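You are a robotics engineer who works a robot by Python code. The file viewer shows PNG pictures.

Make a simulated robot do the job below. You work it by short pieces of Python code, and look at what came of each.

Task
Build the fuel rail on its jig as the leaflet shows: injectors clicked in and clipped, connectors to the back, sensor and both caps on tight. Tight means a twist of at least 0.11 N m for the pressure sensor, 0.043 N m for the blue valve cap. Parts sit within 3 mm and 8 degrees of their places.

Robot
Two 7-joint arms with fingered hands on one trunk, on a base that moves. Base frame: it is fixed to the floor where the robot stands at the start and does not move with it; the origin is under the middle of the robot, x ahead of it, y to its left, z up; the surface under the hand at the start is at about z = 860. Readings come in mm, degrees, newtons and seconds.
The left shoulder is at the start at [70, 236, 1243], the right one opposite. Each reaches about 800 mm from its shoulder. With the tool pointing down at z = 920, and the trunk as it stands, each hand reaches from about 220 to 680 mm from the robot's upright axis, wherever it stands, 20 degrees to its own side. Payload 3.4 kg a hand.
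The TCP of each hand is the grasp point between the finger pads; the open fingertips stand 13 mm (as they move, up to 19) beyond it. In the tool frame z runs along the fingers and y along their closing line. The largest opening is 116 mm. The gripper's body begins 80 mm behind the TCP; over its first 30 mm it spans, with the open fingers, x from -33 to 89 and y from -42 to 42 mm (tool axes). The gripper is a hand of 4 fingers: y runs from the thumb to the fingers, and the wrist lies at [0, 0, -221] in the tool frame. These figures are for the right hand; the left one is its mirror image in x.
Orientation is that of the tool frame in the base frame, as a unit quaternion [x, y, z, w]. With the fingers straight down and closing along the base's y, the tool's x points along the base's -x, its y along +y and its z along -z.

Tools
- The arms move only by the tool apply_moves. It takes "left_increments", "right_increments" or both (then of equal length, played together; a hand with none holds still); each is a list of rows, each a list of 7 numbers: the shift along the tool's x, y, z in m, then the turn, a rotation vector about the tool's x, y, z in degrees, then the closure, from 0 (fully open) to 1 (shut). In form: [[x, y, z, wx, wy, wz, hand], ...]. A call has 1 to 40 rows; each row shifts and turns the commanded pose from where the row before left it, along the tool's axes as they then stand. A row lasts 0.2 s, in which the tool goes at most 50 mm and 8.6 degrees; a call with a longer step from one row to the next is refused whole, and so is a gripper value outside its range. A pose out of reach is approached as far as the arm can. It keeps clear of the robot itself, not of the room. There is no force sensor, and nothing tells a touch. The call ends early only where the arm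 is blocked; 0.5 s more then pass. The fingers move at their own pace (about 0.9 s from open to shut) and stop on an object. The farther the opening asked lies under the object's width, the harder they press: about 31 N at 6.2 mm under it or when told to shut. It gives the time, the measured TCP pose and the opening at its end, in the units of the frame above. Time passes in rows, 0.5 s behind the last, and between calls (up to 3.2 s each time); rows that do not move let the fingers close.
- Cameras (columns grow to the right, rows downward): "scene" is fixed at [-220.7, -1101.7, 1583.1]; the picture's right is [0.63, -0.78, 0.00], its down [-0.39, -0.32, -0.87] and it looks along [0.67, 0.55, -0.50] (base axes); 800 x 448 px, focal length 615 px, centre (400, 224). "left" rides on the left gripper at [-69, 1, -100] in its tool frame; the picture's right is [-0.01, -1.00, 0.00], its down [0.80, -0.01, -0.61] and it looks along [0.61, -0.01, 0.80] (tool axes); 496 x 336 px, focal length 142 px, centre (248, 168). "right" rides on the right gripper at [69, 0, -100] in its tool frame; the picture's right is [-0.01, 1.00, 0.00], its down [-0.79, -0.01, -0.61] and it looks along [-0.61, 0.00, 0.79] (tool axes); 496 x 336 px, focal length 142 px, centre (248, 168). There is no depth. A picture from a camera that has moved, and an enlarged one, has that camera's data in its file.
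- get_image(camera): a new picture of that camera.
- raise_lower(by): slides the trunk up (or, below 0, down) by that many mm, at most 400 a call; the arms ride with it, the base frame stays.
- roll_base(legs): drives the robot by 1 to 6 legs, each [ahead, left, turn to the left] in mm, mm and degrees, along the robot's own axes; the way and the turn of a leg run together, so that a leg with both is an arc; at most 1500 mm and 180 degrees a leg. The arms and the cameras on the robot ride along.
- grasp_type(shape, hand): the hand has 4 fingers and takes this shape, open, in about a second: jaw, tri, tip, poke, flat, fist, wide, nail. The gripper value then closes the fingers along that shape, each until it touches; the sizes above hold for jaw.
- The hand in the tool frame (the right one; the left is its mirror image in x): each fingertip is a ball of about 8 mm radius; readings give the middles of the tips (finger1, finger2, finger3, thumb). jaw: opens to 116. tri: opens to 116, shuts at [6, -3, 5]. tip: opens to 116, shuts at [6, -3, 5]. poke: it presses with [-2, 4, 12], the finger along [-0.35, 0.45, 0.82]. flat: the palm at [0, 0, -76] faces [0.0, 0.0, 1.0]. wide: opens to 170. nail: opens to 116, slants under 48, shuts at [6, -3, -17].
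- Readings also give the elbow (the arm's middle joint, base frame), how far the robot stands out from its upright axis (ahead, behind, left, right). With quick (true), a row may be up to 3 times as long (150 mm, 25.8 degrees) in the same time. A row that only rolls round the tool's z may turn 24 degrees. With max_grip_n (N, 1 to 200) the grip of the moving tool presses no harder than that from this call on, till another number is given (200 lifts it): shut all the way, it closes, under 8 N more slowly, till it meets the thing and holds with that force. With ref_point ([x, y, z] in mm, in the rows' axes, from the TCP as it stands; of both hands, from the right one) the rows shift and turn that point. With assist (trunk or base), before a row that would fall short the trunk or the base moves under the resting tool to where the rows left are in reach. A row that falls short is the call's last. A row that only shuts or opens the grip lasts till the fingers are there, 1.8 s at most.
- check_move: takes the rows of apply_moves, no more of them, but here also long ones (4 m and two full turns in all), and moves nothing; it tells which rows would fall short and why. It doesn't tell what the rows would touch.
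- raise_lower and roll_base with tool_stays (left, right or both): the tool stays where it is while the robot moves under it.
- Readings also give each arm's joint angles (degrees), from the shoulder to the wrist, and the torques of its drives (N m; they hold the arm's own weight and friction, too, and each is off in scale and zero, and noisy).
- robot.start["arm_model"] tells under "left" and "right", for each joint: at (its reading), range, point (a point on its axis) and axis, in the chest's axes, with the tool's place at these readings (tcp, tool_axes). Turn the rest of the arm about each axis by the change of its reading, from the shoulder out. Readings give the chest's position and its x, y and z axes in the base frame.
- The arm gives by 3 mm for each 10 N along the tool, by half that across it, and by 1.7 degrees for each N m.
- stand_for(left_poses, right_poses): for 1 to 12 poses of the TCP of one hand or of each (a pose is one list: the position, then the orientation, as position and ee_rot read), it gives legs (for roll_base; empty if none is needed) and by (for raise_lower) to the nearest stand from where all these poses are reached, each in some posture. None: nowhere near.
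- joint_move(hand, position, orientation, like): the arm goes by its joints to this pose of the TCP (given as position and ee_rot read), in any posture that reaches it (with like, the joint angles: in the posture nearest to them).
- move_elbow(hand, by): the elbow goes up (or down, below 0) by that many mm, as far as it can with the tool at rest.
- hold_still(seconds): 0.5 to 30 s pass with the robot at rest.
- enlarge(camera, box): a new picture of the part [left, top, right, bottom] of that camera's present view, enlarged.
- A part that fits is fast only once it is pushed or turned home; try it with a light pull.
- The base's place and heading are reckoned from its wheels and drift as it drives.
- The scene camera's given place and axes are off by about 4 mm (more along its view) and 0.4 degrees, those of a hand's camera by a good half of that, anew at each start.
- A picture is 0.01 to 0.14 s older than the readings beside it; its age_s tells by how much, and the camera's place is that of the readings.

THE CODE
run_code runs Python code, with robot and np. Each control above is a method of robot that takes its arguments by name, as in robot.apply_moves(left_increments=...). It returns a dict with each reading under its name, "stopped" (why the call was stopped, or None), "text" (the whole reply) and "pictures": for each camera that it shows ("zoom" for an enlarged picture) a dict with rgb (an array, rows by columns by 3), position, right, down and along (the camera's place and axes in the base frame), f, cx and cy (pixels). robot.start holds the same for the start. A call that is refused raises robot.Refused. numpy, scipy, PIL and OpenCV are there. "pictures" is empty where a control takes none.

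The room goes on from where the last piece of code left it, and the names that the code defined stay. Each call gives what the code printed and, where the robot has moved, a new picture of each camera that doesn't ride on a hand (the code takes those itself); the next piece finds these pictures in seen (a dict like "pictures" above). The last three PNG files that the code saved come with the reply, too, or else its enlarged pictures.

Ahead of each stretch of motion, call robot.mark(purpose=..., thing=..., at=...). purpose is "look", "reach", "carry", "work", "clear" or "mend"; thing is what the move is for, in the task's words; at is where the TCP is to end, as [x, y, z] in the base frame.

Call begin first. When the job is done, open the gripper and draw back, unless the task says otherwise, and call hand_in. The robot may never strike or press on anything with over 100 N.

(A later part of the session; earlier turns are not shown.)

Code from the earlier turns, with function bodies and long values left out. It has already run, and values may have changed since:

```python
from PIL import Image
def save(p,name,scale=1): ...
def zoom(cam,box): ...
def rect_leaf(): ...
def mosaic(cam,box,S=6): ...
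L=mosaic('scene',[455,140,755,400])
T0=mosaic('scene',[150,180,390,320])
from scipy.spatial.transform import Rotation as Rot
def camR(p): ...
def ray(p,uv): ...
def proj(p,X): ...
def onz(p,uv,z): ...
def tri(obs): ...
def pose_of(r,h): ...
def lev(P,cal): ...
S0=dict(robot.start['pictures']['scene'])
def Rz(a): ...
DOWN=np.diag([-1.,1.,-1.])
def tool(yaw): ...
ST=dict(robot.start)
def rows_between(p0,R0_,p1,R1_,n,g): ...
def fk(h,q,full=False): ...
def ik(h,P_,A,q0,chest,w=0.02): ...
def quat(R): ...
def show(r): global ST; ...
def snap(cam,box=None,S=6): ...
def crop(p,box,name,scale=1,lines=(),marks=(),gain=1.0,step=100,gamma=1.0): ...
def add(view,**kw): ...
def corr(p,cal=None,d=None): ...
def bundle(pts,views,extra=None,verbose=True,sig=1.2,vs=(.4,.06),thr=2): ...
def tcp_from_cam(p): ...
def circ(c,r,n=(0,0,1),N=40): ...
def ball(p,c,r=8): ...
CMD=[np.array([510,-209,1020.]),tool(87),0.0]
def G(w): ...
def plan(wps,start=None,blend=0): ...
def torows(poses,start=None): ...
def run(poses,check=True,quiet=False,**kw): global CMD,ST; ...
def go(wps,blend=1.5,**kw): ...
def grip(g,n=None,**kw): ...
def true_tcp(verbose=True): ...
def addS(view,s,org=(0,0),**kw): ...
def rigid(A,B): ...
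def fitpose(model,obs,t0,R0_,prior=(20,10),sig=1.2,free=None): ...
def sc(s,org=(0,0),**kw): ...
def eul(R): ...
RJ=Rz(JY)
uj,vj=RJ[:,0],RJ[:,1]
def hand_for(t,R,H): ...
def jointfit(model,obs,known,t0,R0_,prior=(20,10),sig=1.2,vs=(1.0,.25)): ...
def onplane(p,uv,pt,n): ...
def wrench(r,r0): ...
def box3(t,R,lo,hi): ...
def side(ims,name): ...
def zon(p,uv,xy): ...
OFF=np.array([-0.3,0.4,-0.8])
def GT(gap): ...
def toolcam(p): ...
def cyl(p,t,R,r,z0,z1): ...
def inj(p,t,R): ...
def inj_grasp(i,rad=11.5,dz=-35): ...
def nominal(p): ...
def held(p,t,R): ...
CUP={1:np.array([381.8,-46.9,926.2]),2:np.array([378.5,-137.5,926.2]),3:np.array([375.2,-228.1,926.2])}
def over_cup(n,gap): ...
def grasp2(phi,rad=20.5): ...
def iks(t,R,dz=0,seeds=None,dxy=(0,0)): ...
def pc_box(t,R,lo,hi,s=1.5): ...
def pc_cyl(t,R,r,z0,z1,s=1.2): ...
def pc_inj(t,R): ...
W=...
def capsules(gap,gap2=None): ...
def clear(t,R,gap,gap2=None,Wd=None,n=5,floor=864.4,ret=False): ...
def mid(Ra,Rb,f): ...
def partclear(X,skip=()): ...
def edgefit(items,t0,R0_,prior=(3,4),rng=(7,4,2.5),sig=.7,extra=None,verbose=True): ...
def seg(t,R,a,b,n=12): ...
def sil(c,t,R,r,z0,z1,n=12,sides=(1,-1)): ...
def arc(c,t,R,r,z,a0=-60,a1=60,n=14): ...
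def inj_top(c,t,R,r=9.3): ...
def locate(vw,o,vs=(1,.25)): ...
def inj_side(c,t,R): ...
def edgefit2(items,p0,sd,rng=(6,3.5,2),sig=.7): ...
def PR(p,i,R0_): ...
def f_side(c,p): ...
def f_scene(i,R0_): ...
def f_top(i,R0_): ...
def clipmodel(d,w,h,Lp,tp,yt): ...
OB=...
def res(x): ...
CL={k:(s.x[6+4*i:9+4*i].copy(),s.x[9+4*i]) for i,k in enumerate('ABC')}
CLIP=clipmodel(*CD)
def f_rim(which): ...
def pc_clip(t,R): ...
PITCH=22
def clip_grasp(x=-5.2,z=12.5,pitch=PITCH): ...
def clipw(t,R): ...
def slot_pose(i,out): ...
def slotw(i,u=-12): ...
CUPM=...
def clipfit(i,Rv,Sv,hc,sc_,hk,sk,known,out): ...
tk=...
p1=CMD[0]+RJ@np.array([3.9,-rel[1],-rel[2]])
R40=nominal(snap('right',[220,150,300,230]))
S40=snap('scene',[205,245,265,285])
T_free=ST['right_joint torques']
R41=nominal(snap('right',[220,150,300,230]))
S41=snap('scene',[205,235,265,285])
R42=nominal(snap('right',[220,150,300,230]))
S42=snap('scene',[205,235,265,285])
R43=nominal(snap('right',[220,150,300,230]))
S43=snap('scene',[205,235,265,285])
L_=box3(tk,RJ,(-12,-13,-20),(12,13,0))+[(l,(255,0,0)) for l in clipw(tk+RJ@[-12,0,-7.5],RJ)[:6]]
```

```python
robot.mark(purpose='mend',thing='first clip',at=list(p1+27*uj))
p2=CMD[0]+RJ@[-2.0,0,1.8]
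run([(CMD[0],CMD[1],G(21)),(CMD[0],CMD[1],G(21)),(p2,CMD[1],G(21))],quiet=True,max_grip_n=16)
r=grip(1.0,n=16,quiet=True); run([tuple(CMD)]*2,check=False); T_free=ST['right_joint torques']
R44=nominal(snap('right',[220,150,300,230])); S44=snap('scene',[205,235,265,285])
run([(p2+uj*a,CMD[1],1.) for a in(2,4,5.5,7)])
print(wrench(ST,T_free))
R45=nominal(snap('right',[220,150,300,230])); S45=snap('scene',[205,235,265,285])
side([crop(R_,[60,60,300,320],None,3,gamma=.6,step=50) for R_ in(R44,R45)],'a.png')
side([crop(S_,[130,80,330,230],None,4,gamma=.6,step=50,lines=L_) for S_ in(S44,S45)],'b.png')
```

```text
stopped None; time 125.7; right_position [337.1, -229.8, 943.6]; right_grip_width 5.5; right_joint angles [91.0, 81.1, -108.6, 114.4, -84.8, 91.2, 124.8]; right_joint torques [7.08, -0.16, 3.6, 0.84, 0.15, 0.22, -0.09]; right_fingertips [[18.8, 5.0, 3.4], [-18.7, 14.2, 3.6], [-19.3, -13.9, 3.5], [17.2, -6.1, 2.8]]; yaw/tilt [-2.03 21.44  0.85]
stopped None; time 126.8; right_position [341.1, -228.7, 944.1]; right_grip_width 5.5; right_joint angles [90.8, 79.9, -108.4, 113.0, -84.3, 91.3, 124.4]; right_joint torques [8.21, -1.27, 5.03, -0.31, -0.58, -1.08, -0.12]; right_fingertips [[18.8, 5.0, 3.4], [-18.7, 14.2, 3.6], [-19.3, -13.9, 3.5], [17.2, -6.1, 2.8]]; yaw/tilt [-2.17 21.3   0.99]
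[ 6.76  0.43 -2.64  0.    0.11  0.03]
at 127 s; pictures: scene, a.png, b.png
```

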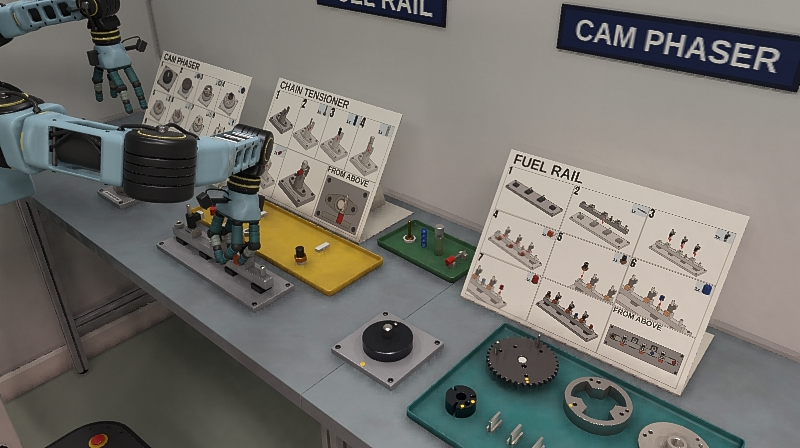

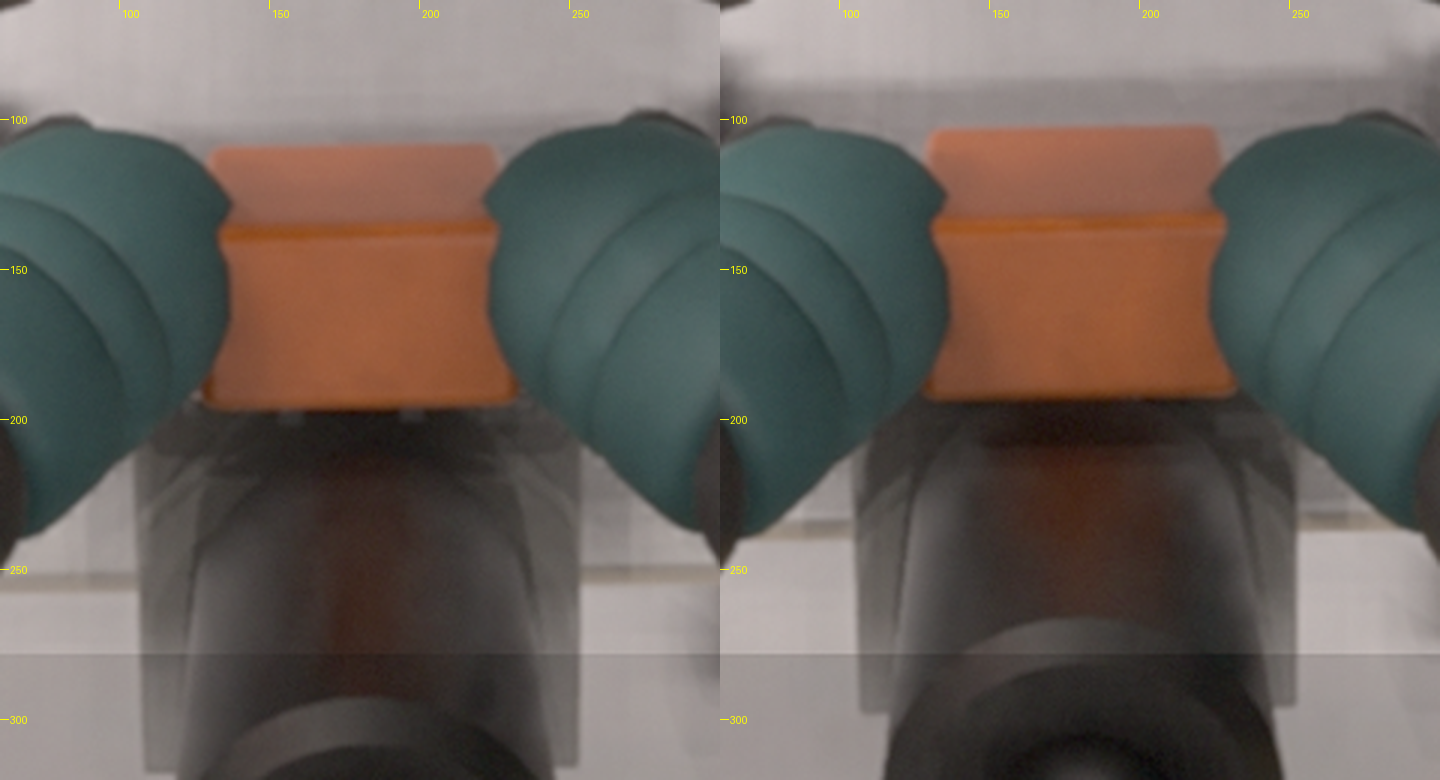

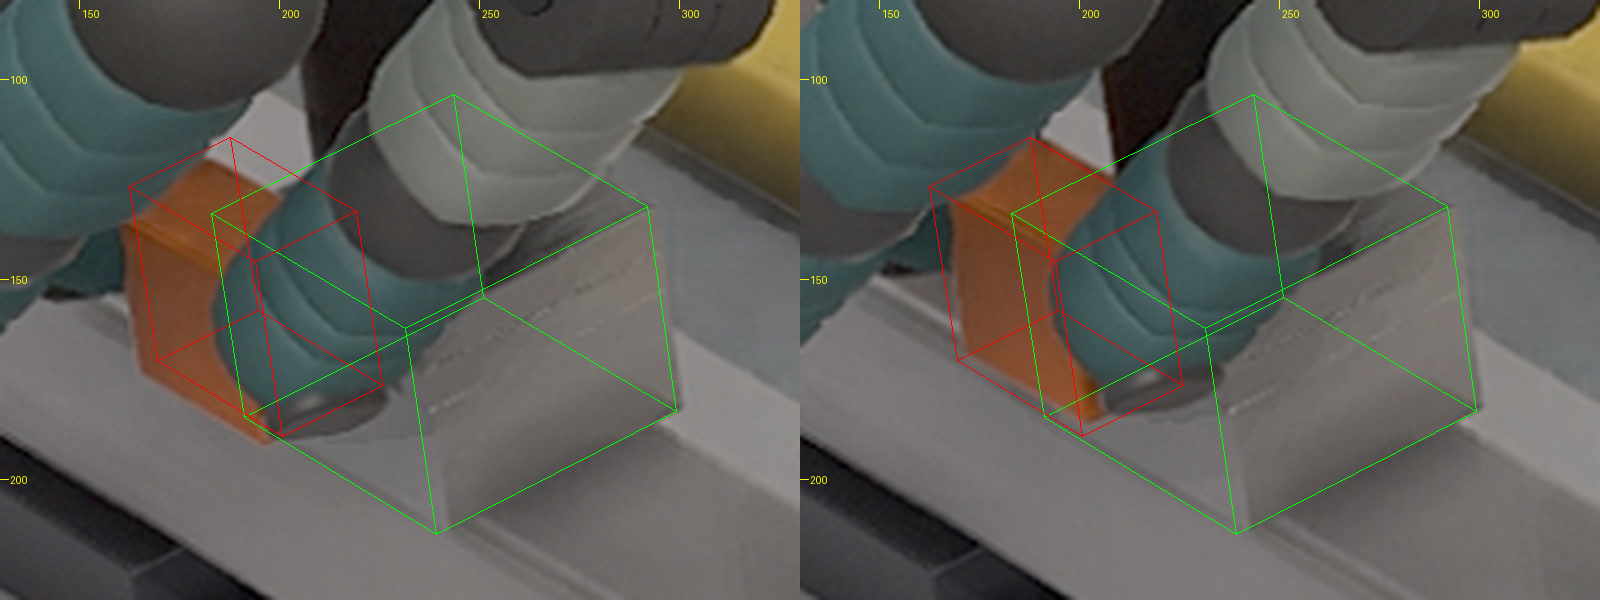

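```python
oh=(60-720/3,60); os_=(130-200,80)
tk2,Rk2=jointfit(CUPM,[(R45,sc(3,oh,pm=(860,714),pp=(1296,706))),(S45,sc(4,os_,pm=(1454,206)))],[],CUP[3],RJ,prior=(.6,.3,.15,.15,.5,.2),vs=(1,.15))
t,R=fitpose(CLIP,[(R45,sc(3,oh,fR=(922,402),fL=(1240,398),bbR=(930,129),bbL=(1220,126))),(S45,sc(4,os_,fL=(1033,136),bbL=(965,348),bbR=(1091,425)))],slot_pose(3,0),RJ,prior=(3,3,3,1,2,1.5))
print(tk2-CUP[3],Rk2.T@(t-tk2),eul(Rk2.T@R))
LR=dict(rgb=np.array(Image.open('leafr.png')))
side([crop(LR,[1680,1215,1920,1345],None,4.5,step=0),crop(L,[1010,1000,1130,1090],None,1,step=0).resize((1,1)),crop(LR,[1090,900,1230,1010],None,5,step=0)],'a.png')
```

```text
fit rms px 0.88 {}
 cam delta [-1.57  1.73  0.06  0.09  0.06  0.01]
fit rms px 0.8701963596217092 max 2.3746114761830768
[ 0.08 -0.01  0.01] [-12.09   0.04  -6.53] [0.49 1.57 0.04]
at 127 s; pictures: a.png
```

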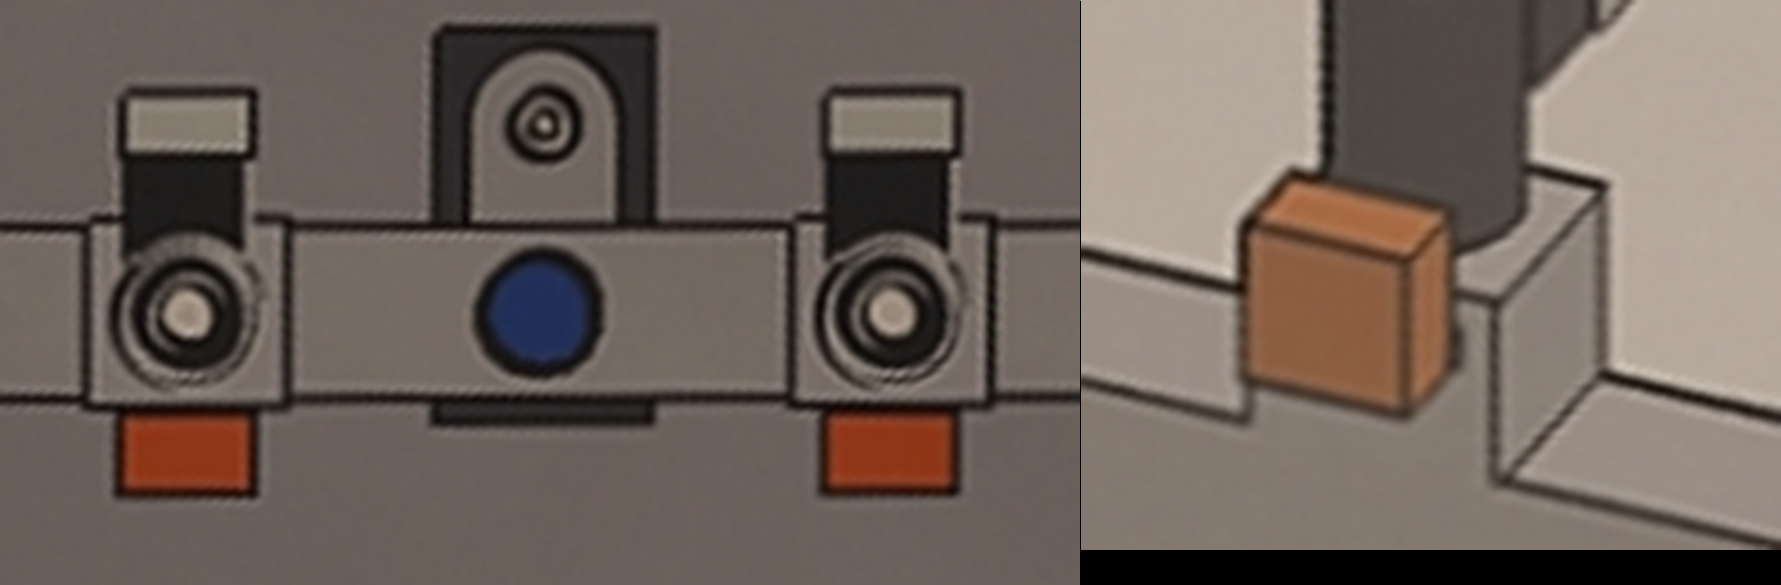

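```python
robot.mark(purpose='work',thing='first clip',at=list(p2+4*uj))
run([(p2+uj*a+[0,0,-.6],CMD[1],1.) for a in(8.5,9.5)])
print(wrench(ST,T_free))
R46=nominal(snap('right',[220,150,300,230])); S46=snap('scene',[205,235,265,285])
run([(p2+uj*a+[0,0,-.6],CMD[1],1.) for a in(6,3,0.5)])
print(wrench(ST,T_free))
R47=nominal(snap('right',[220,150,300,230])); S47=snap('scene',[205,235,265,285])
side([crop(R_,[60,60,300,340],None,3,gamma=.6,step=50) for R_ in(R46,R47)],'a.png')
side([crop(S_,[130,80,330,230],None,4,gamma=.6,step=50,lines=L_) for S_ in(S46,S47)],'b.png')
```

```text
stopped None; time 127.4; right_position [342.8, -228.3, 943.2]; right_grip_width 5.5; right_joint angles [90.8, 79.5, -108.4, 112.4, -84.1, 91.4, 124.3]; right_joint torques [9.02, -1.72, 5.91, -0.97, -1.07, -1.85, -0.1]; right_fingertips [[18.8, 5.0, 3.4], [-18.7, 14.2, 3.6], [-19.3, -13.9, 3.5], [17.2, -6.1, 2.8]]; yaw/tilt [-2.17 21.66  1.  ]
[10.66  0.39 -3.97 -0.01  0.11  0.01]
stopped None; time 128.6; right_position [339.1, -228.3, 942.7]; right_grip_width 5.5; right_joint angles [90.6, 81.1, -108.3, 114.3, -84.9, 91.1, 124.7]; right_joint torques [6.71, 0.19, 3.58, 0.72, 0.19, 0.22, -0.09]; right_fingertips [[18.8, 5.0, 3.4], [-18.7, 14.2, 3.6], [-19.3, -13.9, 3.5], [17.2, -6.1, 2.8]]; yaw/tilt [-2.05 21.3   0.97]
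[-0.41 -0.45 -0.47  0.12 -0.03 -0.05]
at 129 s; pictures: scene, a.png, b.png
```

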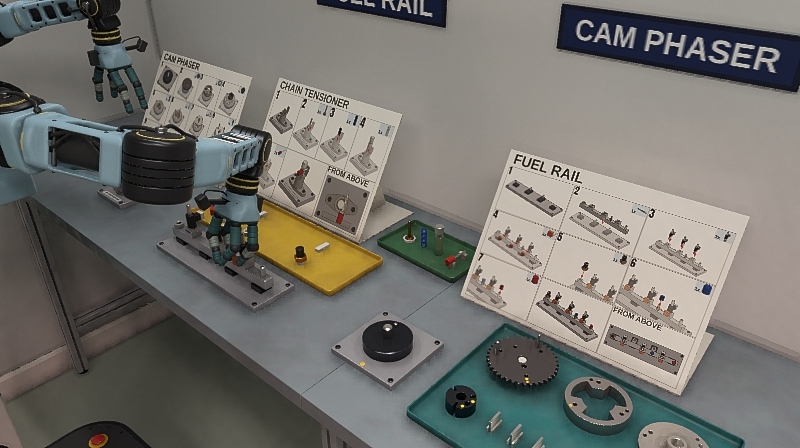

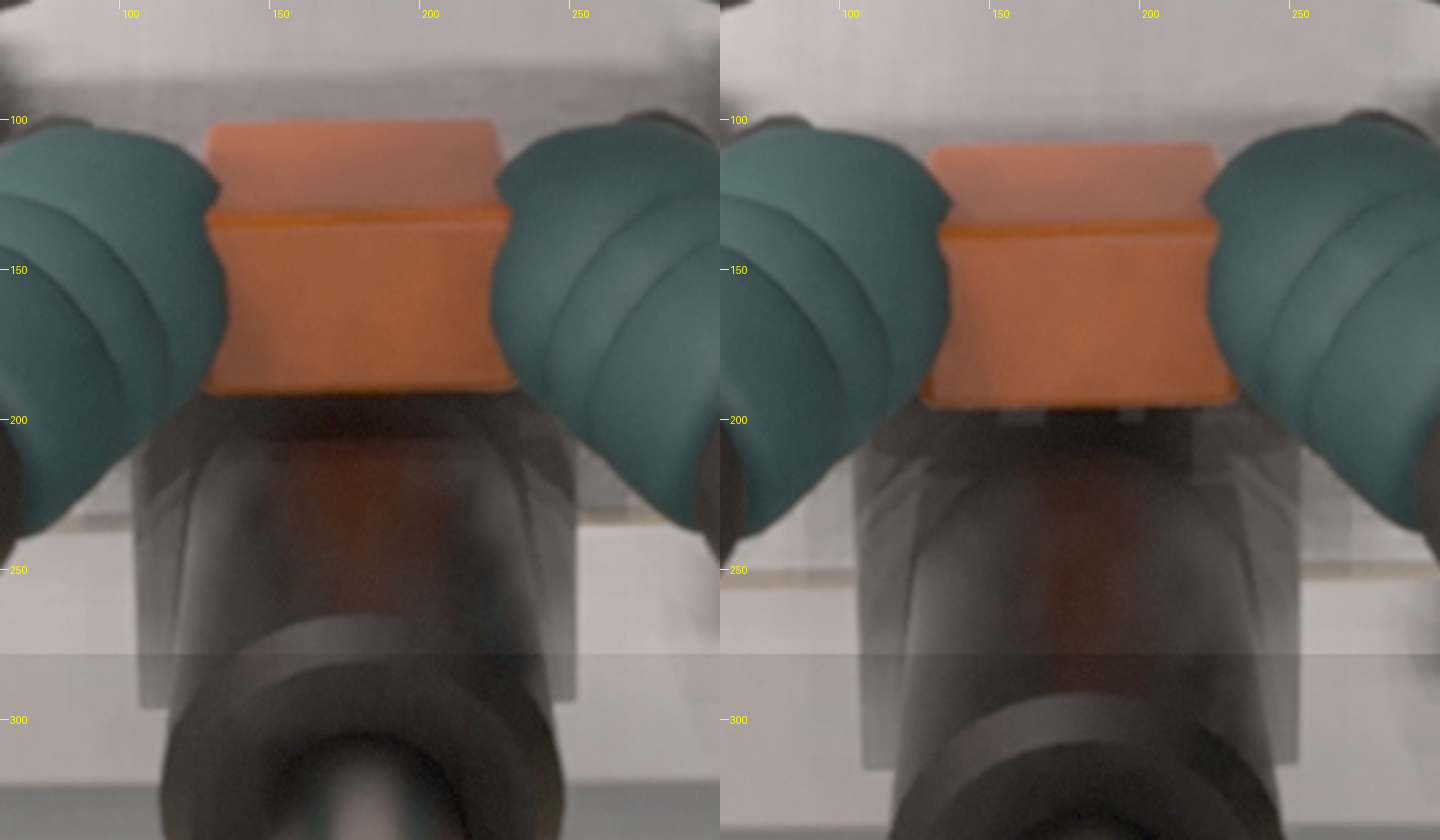

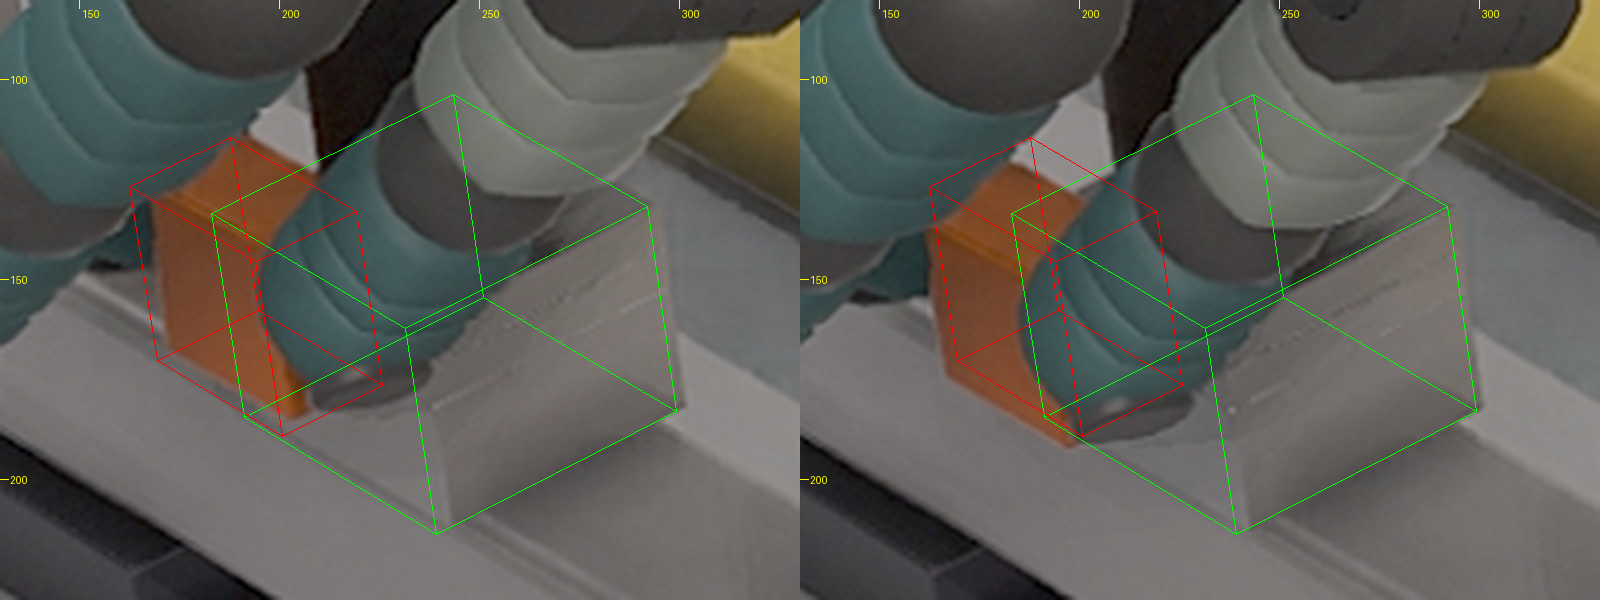

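```python
p3=p2+uj*4.3+[0,0,-.8]
run([(p2+uj*2.5+[0,0,-.8],CMD[1],1.),(p3,CMD[1],1.),(p3,CMD[1],1.)],quiet=True)
robot.mark(purpose='clear',thing='first clip',at=list(p3-25*uj+[0,0,25]))
run([(p3,CMD[1],G(20)),(p3-uj*.5,CMD[1],G(26)),(p3-uj*3+[0,0,1],CMD[1],G(26)),(p3-uj*10+[0,0,8],CMD[1],G(26)),(p3-uj*18+[0,0,25],CMD[1],G(26))])
W['clip3']=pc_clip(slot_pose(3,0),RJ)
R48=nominal(snap('right',[210,130,310,230])); S48=snap('scene',[205,235,265,285])
side([crop(R48,[100,60,400,400],None,2.4,gamma=.6,step=50),crop(S48,[130,80,330,230],None,4,gamma=.6,step=50,lines=L_)],'a.png')
gt,gR=clip_grasp(-6.3,13.0); Rc=Rz(CL['B'][1]); pb,Rb=CL['B'][0]+Rc@gt,Rc@gR
print(pb,clear(pb,Rb,23,Wd={a:b for a,b in W.items() if a!='clipB'}),iks(pb,Rb)[:2])
```

```text
stopped None; time 131.8; right_position [323.6, -226.9, 967.0]; right_grip_width 28.0; right_joint angles [92.4, 85.4, -105.8, 119.4, -84.0, 95.1, 126.0]; right_joint torques [6.65, -0.44, 3.64, 0.7, 0.26, 0.28, -0.09]; right_fingertips [[19.2, 21.9, 4.1], [-19.5, 21.1, 4.9], [-19.0, -20.4, 4.3], [18.9, -20.9, 4.2]]; yaw/tilt [-2.04 21.08  0.96]
[602.42  27.63 888.68] [(2.5, 'thtip', 'clipA'), (4.7, 'f2tip', 'floor'), (4.7, 'f3tip', 'floor'), (6.7, 'f2tip', 'rim'), (7.4, 'f3tip', 'clipA')] [(np.float64(0.0), array([  79.,   32., -101.,   80., -103.,   51.,  -74.])), (np.float64(0.0), array([  82.,   31., -106.,   80., -100.,   48.,  -73.]))]
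at 132 s; pictures: scene, a.png
```

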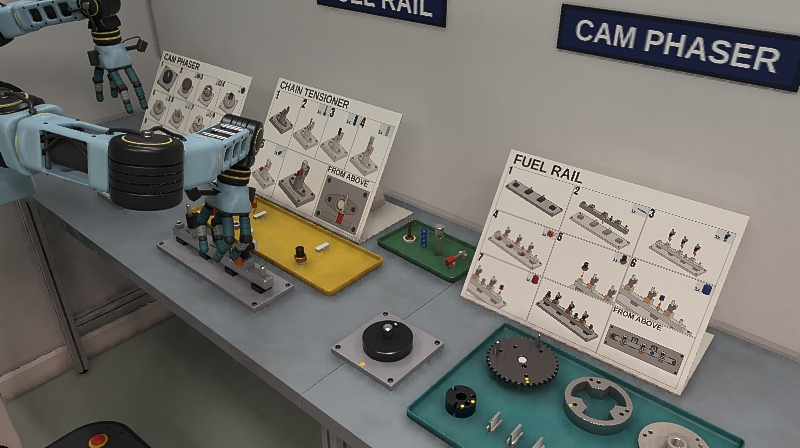

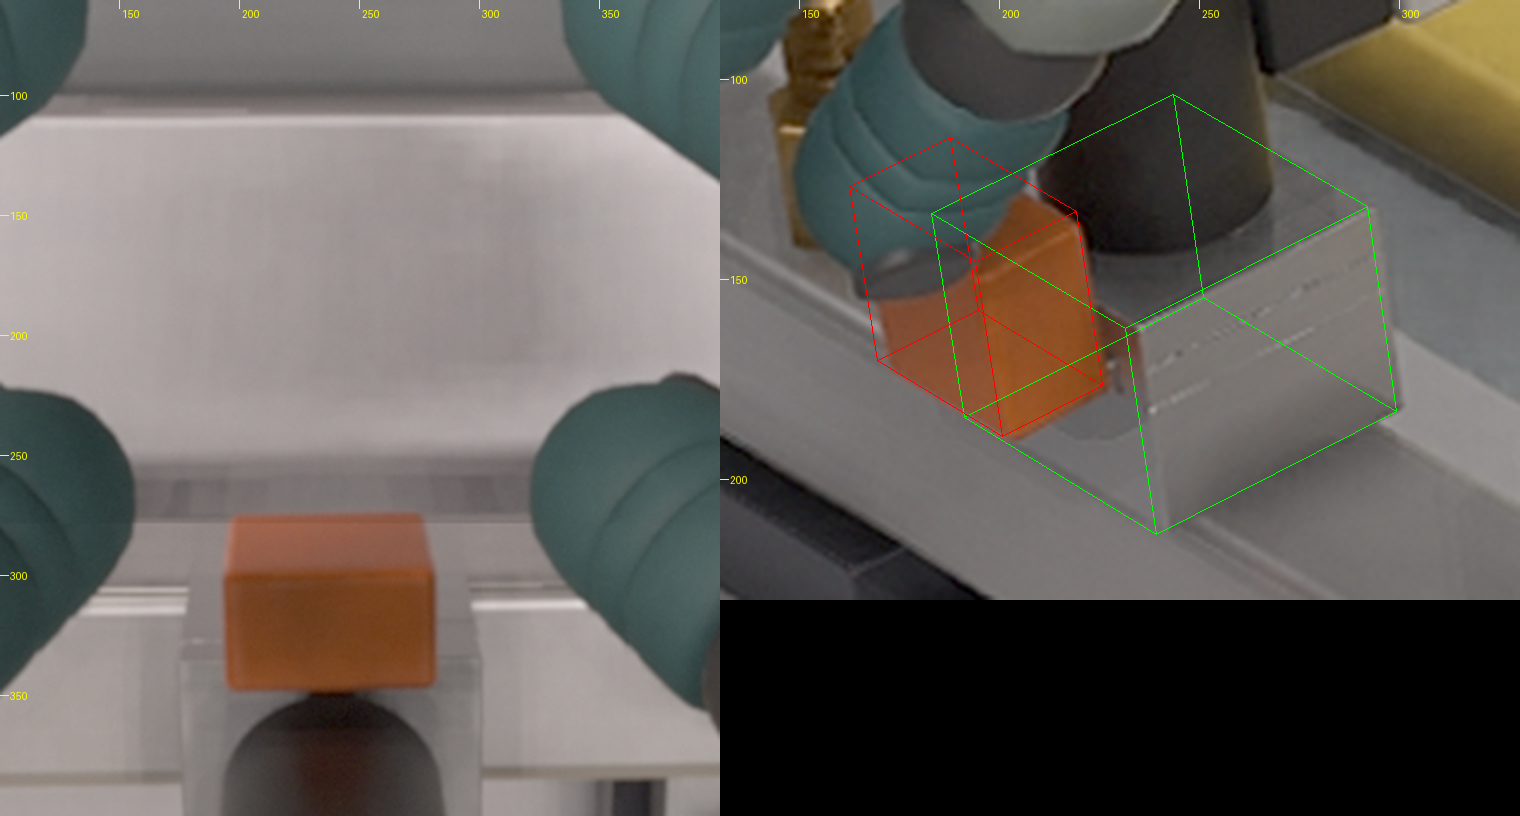

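```python
def ptool(yaw,pitch=PITCH): return Rz(yaw)@Rot.from_euler('y',pitch,degrees=True).as_matrix()@DOWN
ps=plan([((330,-215,1012),ptool(12),G(26),20,8.3),((430,-130,1020),ptool(100),None,30,8.3),((545,-10,975),ptool(195),None,30,8.3),(pb+[0,0,35]-OFF,Rb,G(24),22,8.3),(pb+[0,0,12]-OFF,Rb,G(24),10)],blend=2)
print(len(ps),[clear(a,b,25,n=1)[0] for a,b,c in ps[::3]])
robot.mark(purpose='reach',thing='second clip',at=list(pb))
run(ps); true_tcp()
R49=nominal(snap('right',[170,90,330,250])); S49=snap('scene',[225,160,305,230])
side([crop(R49,[100,100,860,840],None,1.2,gamma=.7,lines=clipw(CL['B'][0],Rc)+clipw(CL['A'][0],Rz(CL['A'][1]))),crop(S49,[0,0,480,420],None,2,gamma=.7,lines=[ball(S49,CMD[0]+OFF+CMD[1]@np.array(t)) for t in ST['right_fingertips']])],'a.png')
```

```text
33 [(22.6, 'f2tip', 'clip3'), (15.9, 'f3tip', 'inj3'), (25.3, 'f2tip', 'inj2'), (17.1, 'f2tip', 'inj2'), (25.8, 'f2tip', 'inj2'), (46.4, 'f2tip', 'inj2'), (56.2, 'f2tip', 'inj1'), (73.0, 'f2mid', 'inj1'), (84.7, 'f3tip', 'rings'), (50.6, 'f3tip', 'clipB'), (13.6, 'f3tip', 'clipB')]
stopped None; time 139.6; right_position [601.9, 27.8, 902.3]; right_grip_width 24.5; right_joint angles [84.5, 32.1, -106.5, 82.4, -99.0, 49.1, -72.7]; right_joint torques [13.48, 0.45, 4.17, 0.52, -0.11, -0.42, -0.12]; right_fingertips [[19.0, 19.6, 4.6], [-19.5, 19.6, 5.3], [-18.8, -20.2, 5.0], [19.6, -19.9, 4.8]]; yaw/tilt [-140.14  -16.94   13.82]
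tcp [604.7   27.46 901.48] minus cmd [1.98 0.23 0.  ] rot err [-0.08  0.34 -0.09]
at 140 s; pictures: scene, a.png
```

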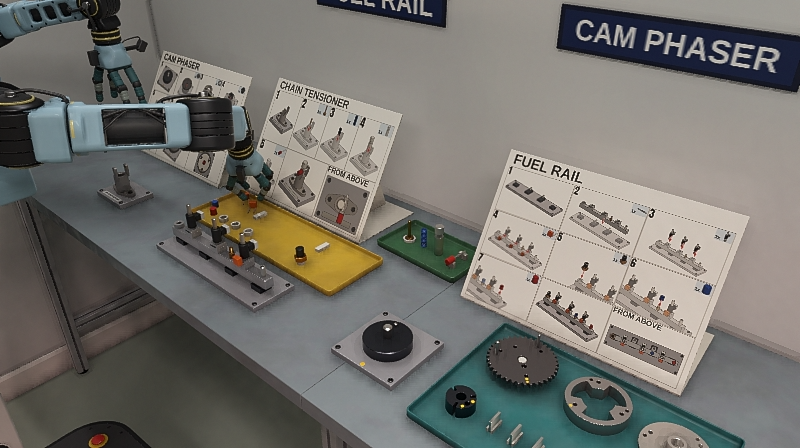

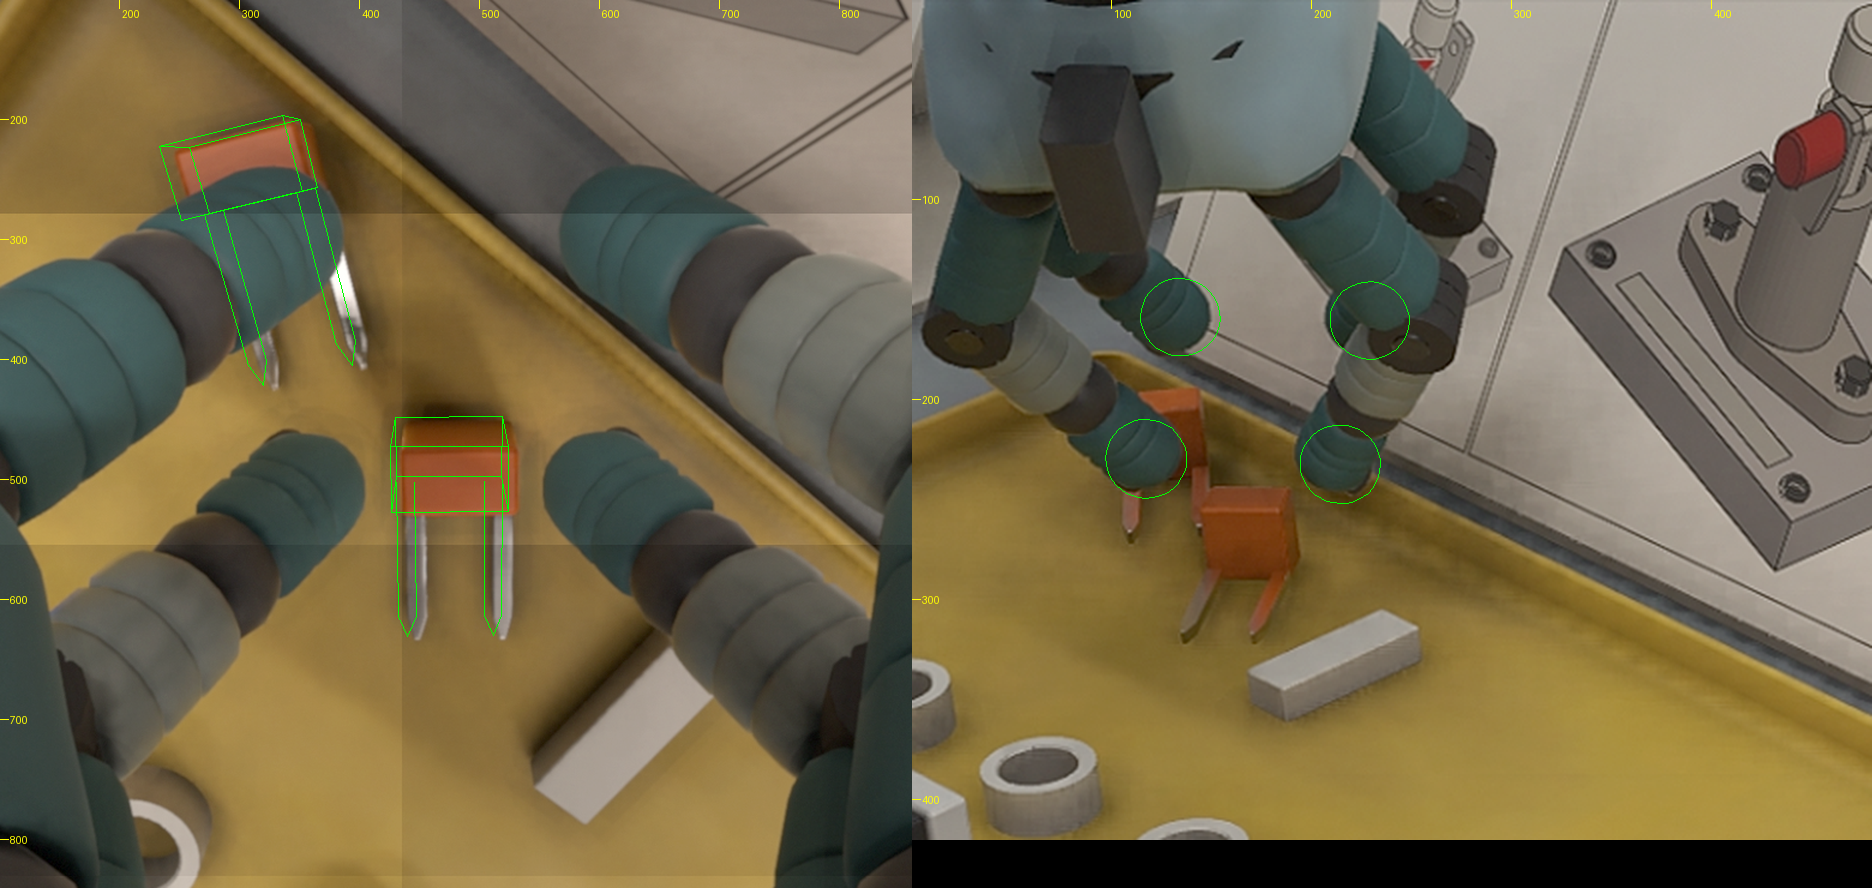

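```python
tC,RC=jointfit(CLIP,[(R49,sc(1.2,(100,100),tL=(503,638),tR=(417,639),fL=(518,516),fR=(401,516),bL=(518,449),bR=(401,449))),(T0,OB['B'][0][1])],[],CL['B'][0],Rc,prior=(1,1,.2,.1,.1,2),vs=(1,.2))
Hc,(tp,tR)=held(R49,tC,RC); g_=RC.T@(tp+tR@[-19,0,4.3]-tC); print(tC,eul(RC),'hand',tp-CMD[0],'grip point in clip frame',g_)
p2=CMD[0]+RC@(np.array([-6.5,-0.5,13.2])-g_)
go([(p2+[0,0,5],None,G(23),5),(p2,None,G(22),3)],blend=.5)
r=grip(1.0,n=12,quiet=True); run([tuple(CMD)]*2,check=False)
del W['clipB']
robot.mark(purpose='carry',thing='second clip',at=[333,-136,940])
go([(p2+[0,0,8],None,None,4),(p2+[-4,-3,28],None,None,10)],blend=1)
R50=nominal(snap('right',[190,130,310,230])); S50=snap('scene',[225,160,305,230])
side([crop(R50,[230,150,490,450],None,2.2,gamma=.7,step=50),crop(S50,[60,100,260,300],None,4,gamma=.7)],'a.png')
```

```text
fit rms px 0.60 {}
 cam delta [-0.6   0.98 -0.3   0.09  0.08 -0.02]
[584.55  13.96 864.61] [-142.14   -0.01    0.  ] hand [-0.29  1.51 -0.81] grip point in clip frame [-7.15 -0.79 25.01]
stopped None; time 140.8; right_position [602.3, 27.9, 889.5]; right_grip_width 22.3; right_joint angles [83.2, 31.5, -106.8, 81.2, -99.5, 47.9, -73.0]; right_joint torques [12.53, -0.3, 4.05, 0.1, -0.18, -0.48, -0.08]; right_fingertips [[18.6, 19.2, 5.0], [-19.0, 19.4, 4.9], [-18.6, -19.5, 4.3], [18.8, -19.1, 5.2]]; yaw/tilt [-140.14  -16.94   13.82]
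stopped None; time 143.0; right_position [602.3, 27.9, 889.4]; right_grip_width 4.3; right_joint angles [83.2, 31.5, -106.8, 81.2, -99.6, 47.9, -73.0]; right_joint torques [13.1, 0.01, 4.23, 0.32, -0.12, -0.38, -0.1]; right_fingertips [[19.6, 6.5, 3.3], [-18.9, 14.1, 4.2], [-19.1, -13.8, 4.3], [19.0, -4.9, 4.4]]; yaw/tilt [-140.14  -16.94   13.82]
stopped None; time 144.7; right_position [599.3, 24.8, 918.7]; right_grip_width 4.3; right_joint angles [86.5, 33.8, -106.9, 85.2, -98.5, 50.0, -71.9]; right_joint torques [13.32, 0.32, 4.48, 0.4, -0.06, -0.34, -0.12]; right_fingertips [[19.6, 6.5, 3.3], [-18.9, 14.1, 4.2], [-19.1, -13.8, 4.3], [19.0, -4.9, 4.4]]; yaw/tilt [-140.29  -16.95   13.79]
at 145 s; pictures: scene, a.png
```

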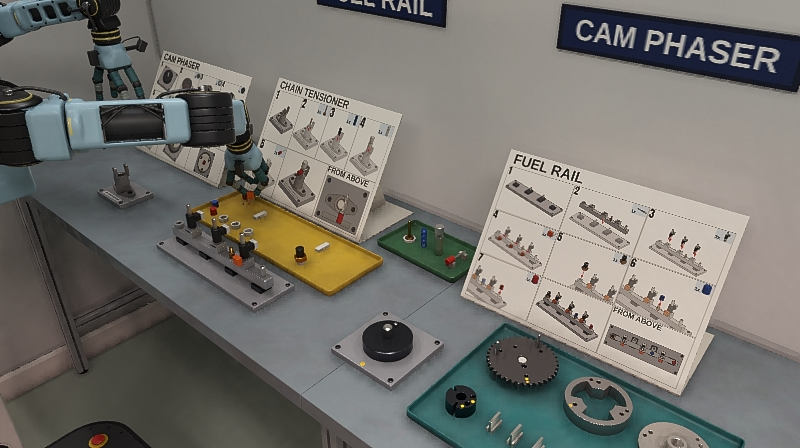

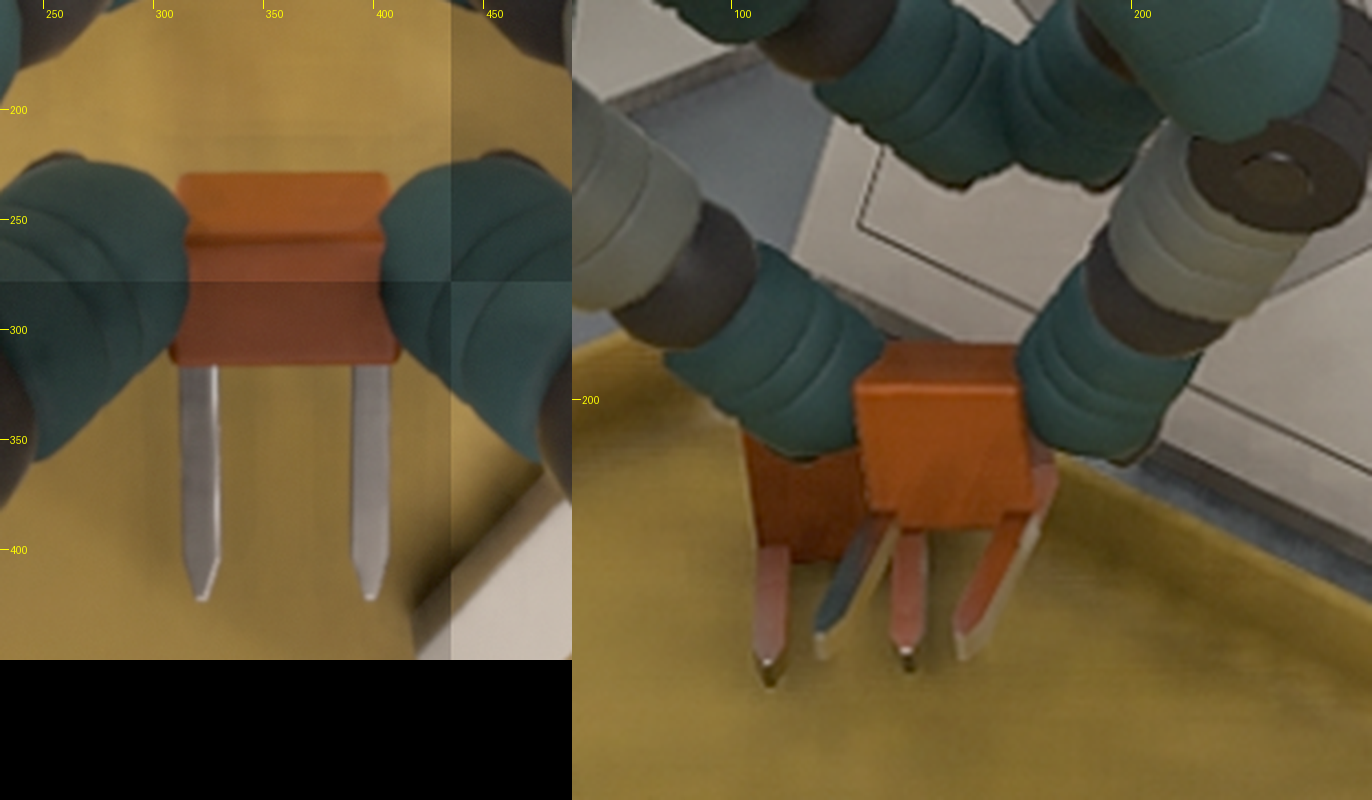

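```python
t0=CMD[0]+OFF-RC@gt
tc_,Rc_=jointfit(CLIP,[(R50,sc(2.2,(230,150),tR=(202,601),tL=(371,601),fR=(167,365),fL=(403,364),bbR=(178,173),bbL=(388,173))),(S50,sc(4,(60-572/4,100),tR=(820,637),tL=(960,634),fR=(854,386),fL=(1018,386),bR=(888,343)))],[],t0,RC,prior=(2,1),vs=(1,.15))
H,(tp,tR)=held(R50,tc_,Rc_); print(tc_,eul(RC.T@Rc_),'grip in clip',H[1].T@(np.array([-19,0,4.3])-H[0]),eul(gR@H[1]),tp-CMD[0])
OFF=np.array([-.4,1.6,-.3])
def carry_clip(i):
    global T_free
    pt,Rt=hand_for(slot_pose(i,30),RJ,H); print(pt)
    y=pt[1]
    ps=plan([((545,0,985),ptool(195),None,25,8.3),((430,y*.6,1028),ptool(100),None,30,8.3),((322,y,1022),ptool(20),None,30,8.3),(pt+RJ@[-8,0,35]-OFF,Rt,None,22,8),(pt+RJ@[-7,0,0]-OFF,Rt,None,12),(pt-OFF,Rt,None,5)],blend=2)
    cl=min(clear(a,b,-5,12,n=1) for a,b,c in ps[2:]); pcl=[partclear(pc_clip(a+b@H[0],b@H[1])) for a,b,c in ps]
    print(len(ps),cl,min(pcl[2:-6]),pcl[-6:])
    assert cl[0][0]>6 and min(pcl[2:-6])[0]>6
    robot.mark(purpose='carry',thing='clip',at=list(pt+30*uj))
    run(ps); T_free=ST['right_joint torques']
def clipviews(i):
    Rv=nominal(snap('right',[190,150,340,250])); c=proj(corr(S0),CUP[i]); b=[int(c[0])-35,int(c[1])-20,int(c[0])+25,int(c[1])+25]; Sv=snap('scene',b)
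    side([crop(Rv,[260,80,460,380],None,4,gamma=.6,step=50),crop(Sv,[40,60,280,220],None,4.5,gamma=.6,step=50)],'a.png'); return Rv,Sv
carry_clip(2); R51,S51=clipviews(2)
```

```text
fit rms px 0.74 {}
 cam delta [-0.41  0.62  0.33  0.03  0.04 -0.04]
[579.88  10.95 893.92] [-0.23  0.32  0.2 ] grip in clip [-7.03 -0.13 12.11] [0.03 0.5  0.34] [-0.39  1.49 -0.54]
[ 313.41 -135.17  941.77]
34 [(26.1, 'f2prox', 'inj2')] (9.2, 'inj2') [(13.3, 'inj2'), (13.5, 'inj2'), (9.8, 'cup2'), (7.4, 'cup2'), (4.3, 'cup2'), (2.9, 'cup2')]
stopped None; time 151.8; right_position [314.2, -136.6, 942.9]; right_grip_width 4.3; right_joint angles [88.6, 72.3, -107.6, 125.1, -84.2, 87.3, 143.9]; right_joint torques [6.99, -0.37, 3.37, 0.96, 0.25, 0.11, -0.11]; right_fingertips [[19.6, 6.5, 3.3], [-18.9, 14.1, 4.2], [-19.1, -13.8, 4.3], [19.0, -4.9, 4.4]]; yaw/tilt [-2.05 21.31  0.39]
at 152 s; pictures: scene, a.png
```

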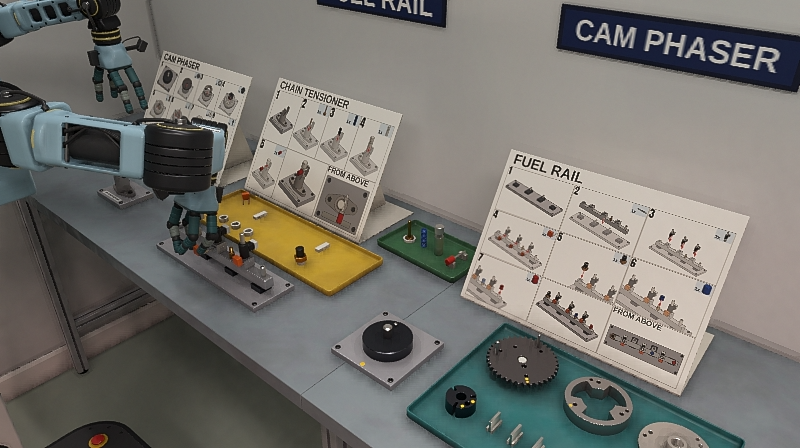

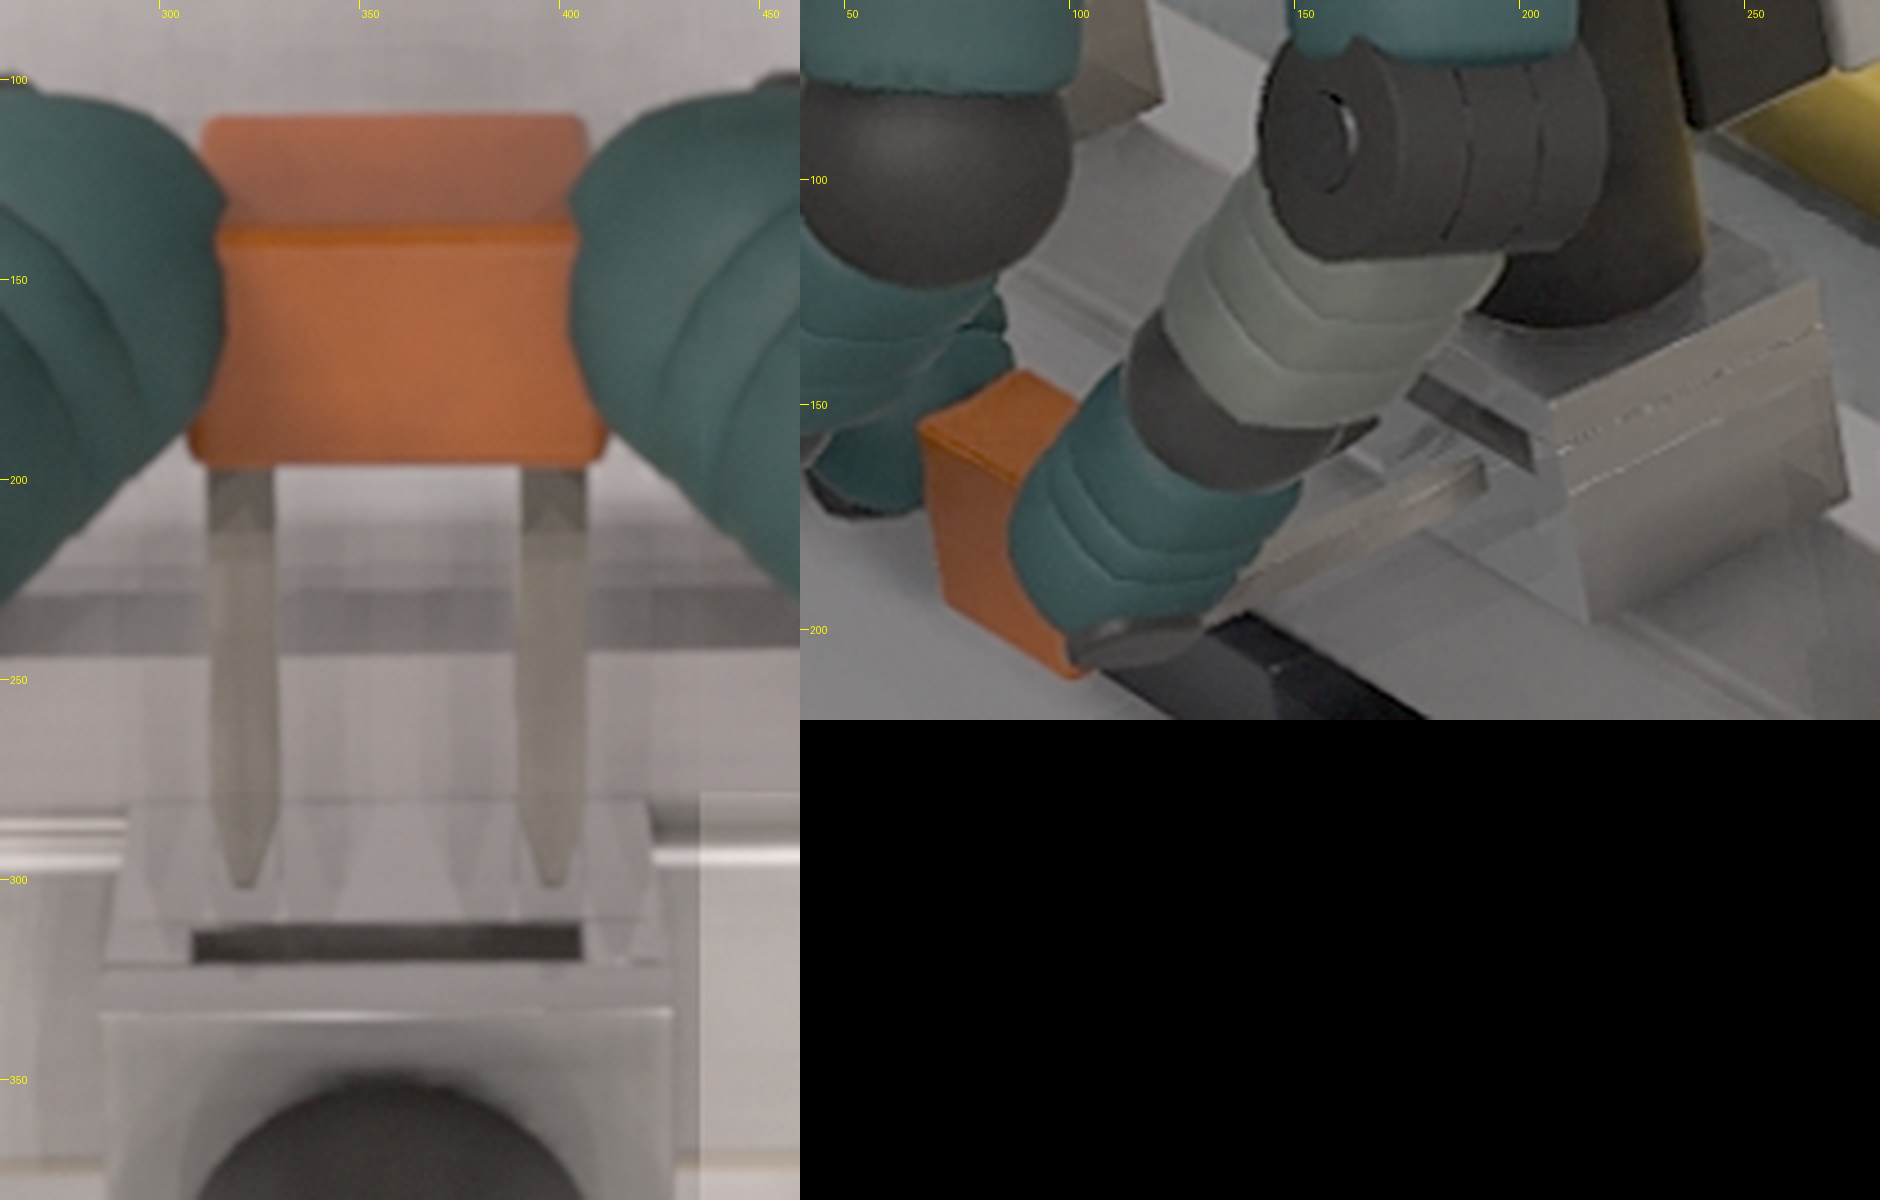

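```python
oh=(260,80); os_=(40-800/4.5,60)
t,R,tk,Rk,rel=clipfit(2,R51,S51,sc(4,oh,mm=(100,1017),mp=(674,1012),sTR=(190,965),sTL=(584,962),sBR=(192,927),sBL=(582,923)),sc(4.5,os_,mm=(1550,402),pm=(1813,277),sTR=(1529,433),sBR=(1536,474)),
 sc(4,oh,tR=(245,888),tL=(552,888),fR=(187,466),fL=(610,464),bbR=(203,117),bbL=(586,114)),sc(4.5,os_,tR=(1482,460),tRb=(1488,488),fL=(1024,368),bL=(917,422),bbL=(943,604),bbR=(1072,682)),{},30)
```

```text
fit rms px 0.65 {}
 cam delta [-0.67  0.69  0.23  0.08  0.06  0.  ]
fit rms px 0.7038897721438365 max 1.646299399902546
cup shift [-0.37  0.1  -0.01] tips to slot centre [-2.93  0.53 -1.4 ] angles zyx [-0.1   0.51  0.03]
at 152 s; pictures: none, as the robot has not moved
```

```python
p1=CMD[0]+RJ@np.array([-rel[0]-.7,-rel[1],-rel[2]-.1])
run([(CMD[0]+RJ@np.array([.8,-rel[1]*.7,-rel[2]*.7]),CMD[1],1.),(p1,CMD[1],1.)])
R52,S52=clipviews(2)
```

```text
stopped None; time 152.6; right_position [315.1, -136.0, 944.0]; right_grip_width 4.3; right_joint angles [88.7, 72.2, -107.4, 124.7, -83.9, 87.6, 143.6]; right_joint torques [7.18, -0.43, 3.34, 1.04, 0.24, 0.15, -0.12]; right_fingertips [[19.6, 6.5, 3.3], [-18.9, 14.1, 4.2], [-19.1, -13.8, 4.3], [19.0, -4.9, 4.4]]; yaw/tilt [-2.05 21.31  0.39]
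at 153 s; pictures: scene, a.png
```

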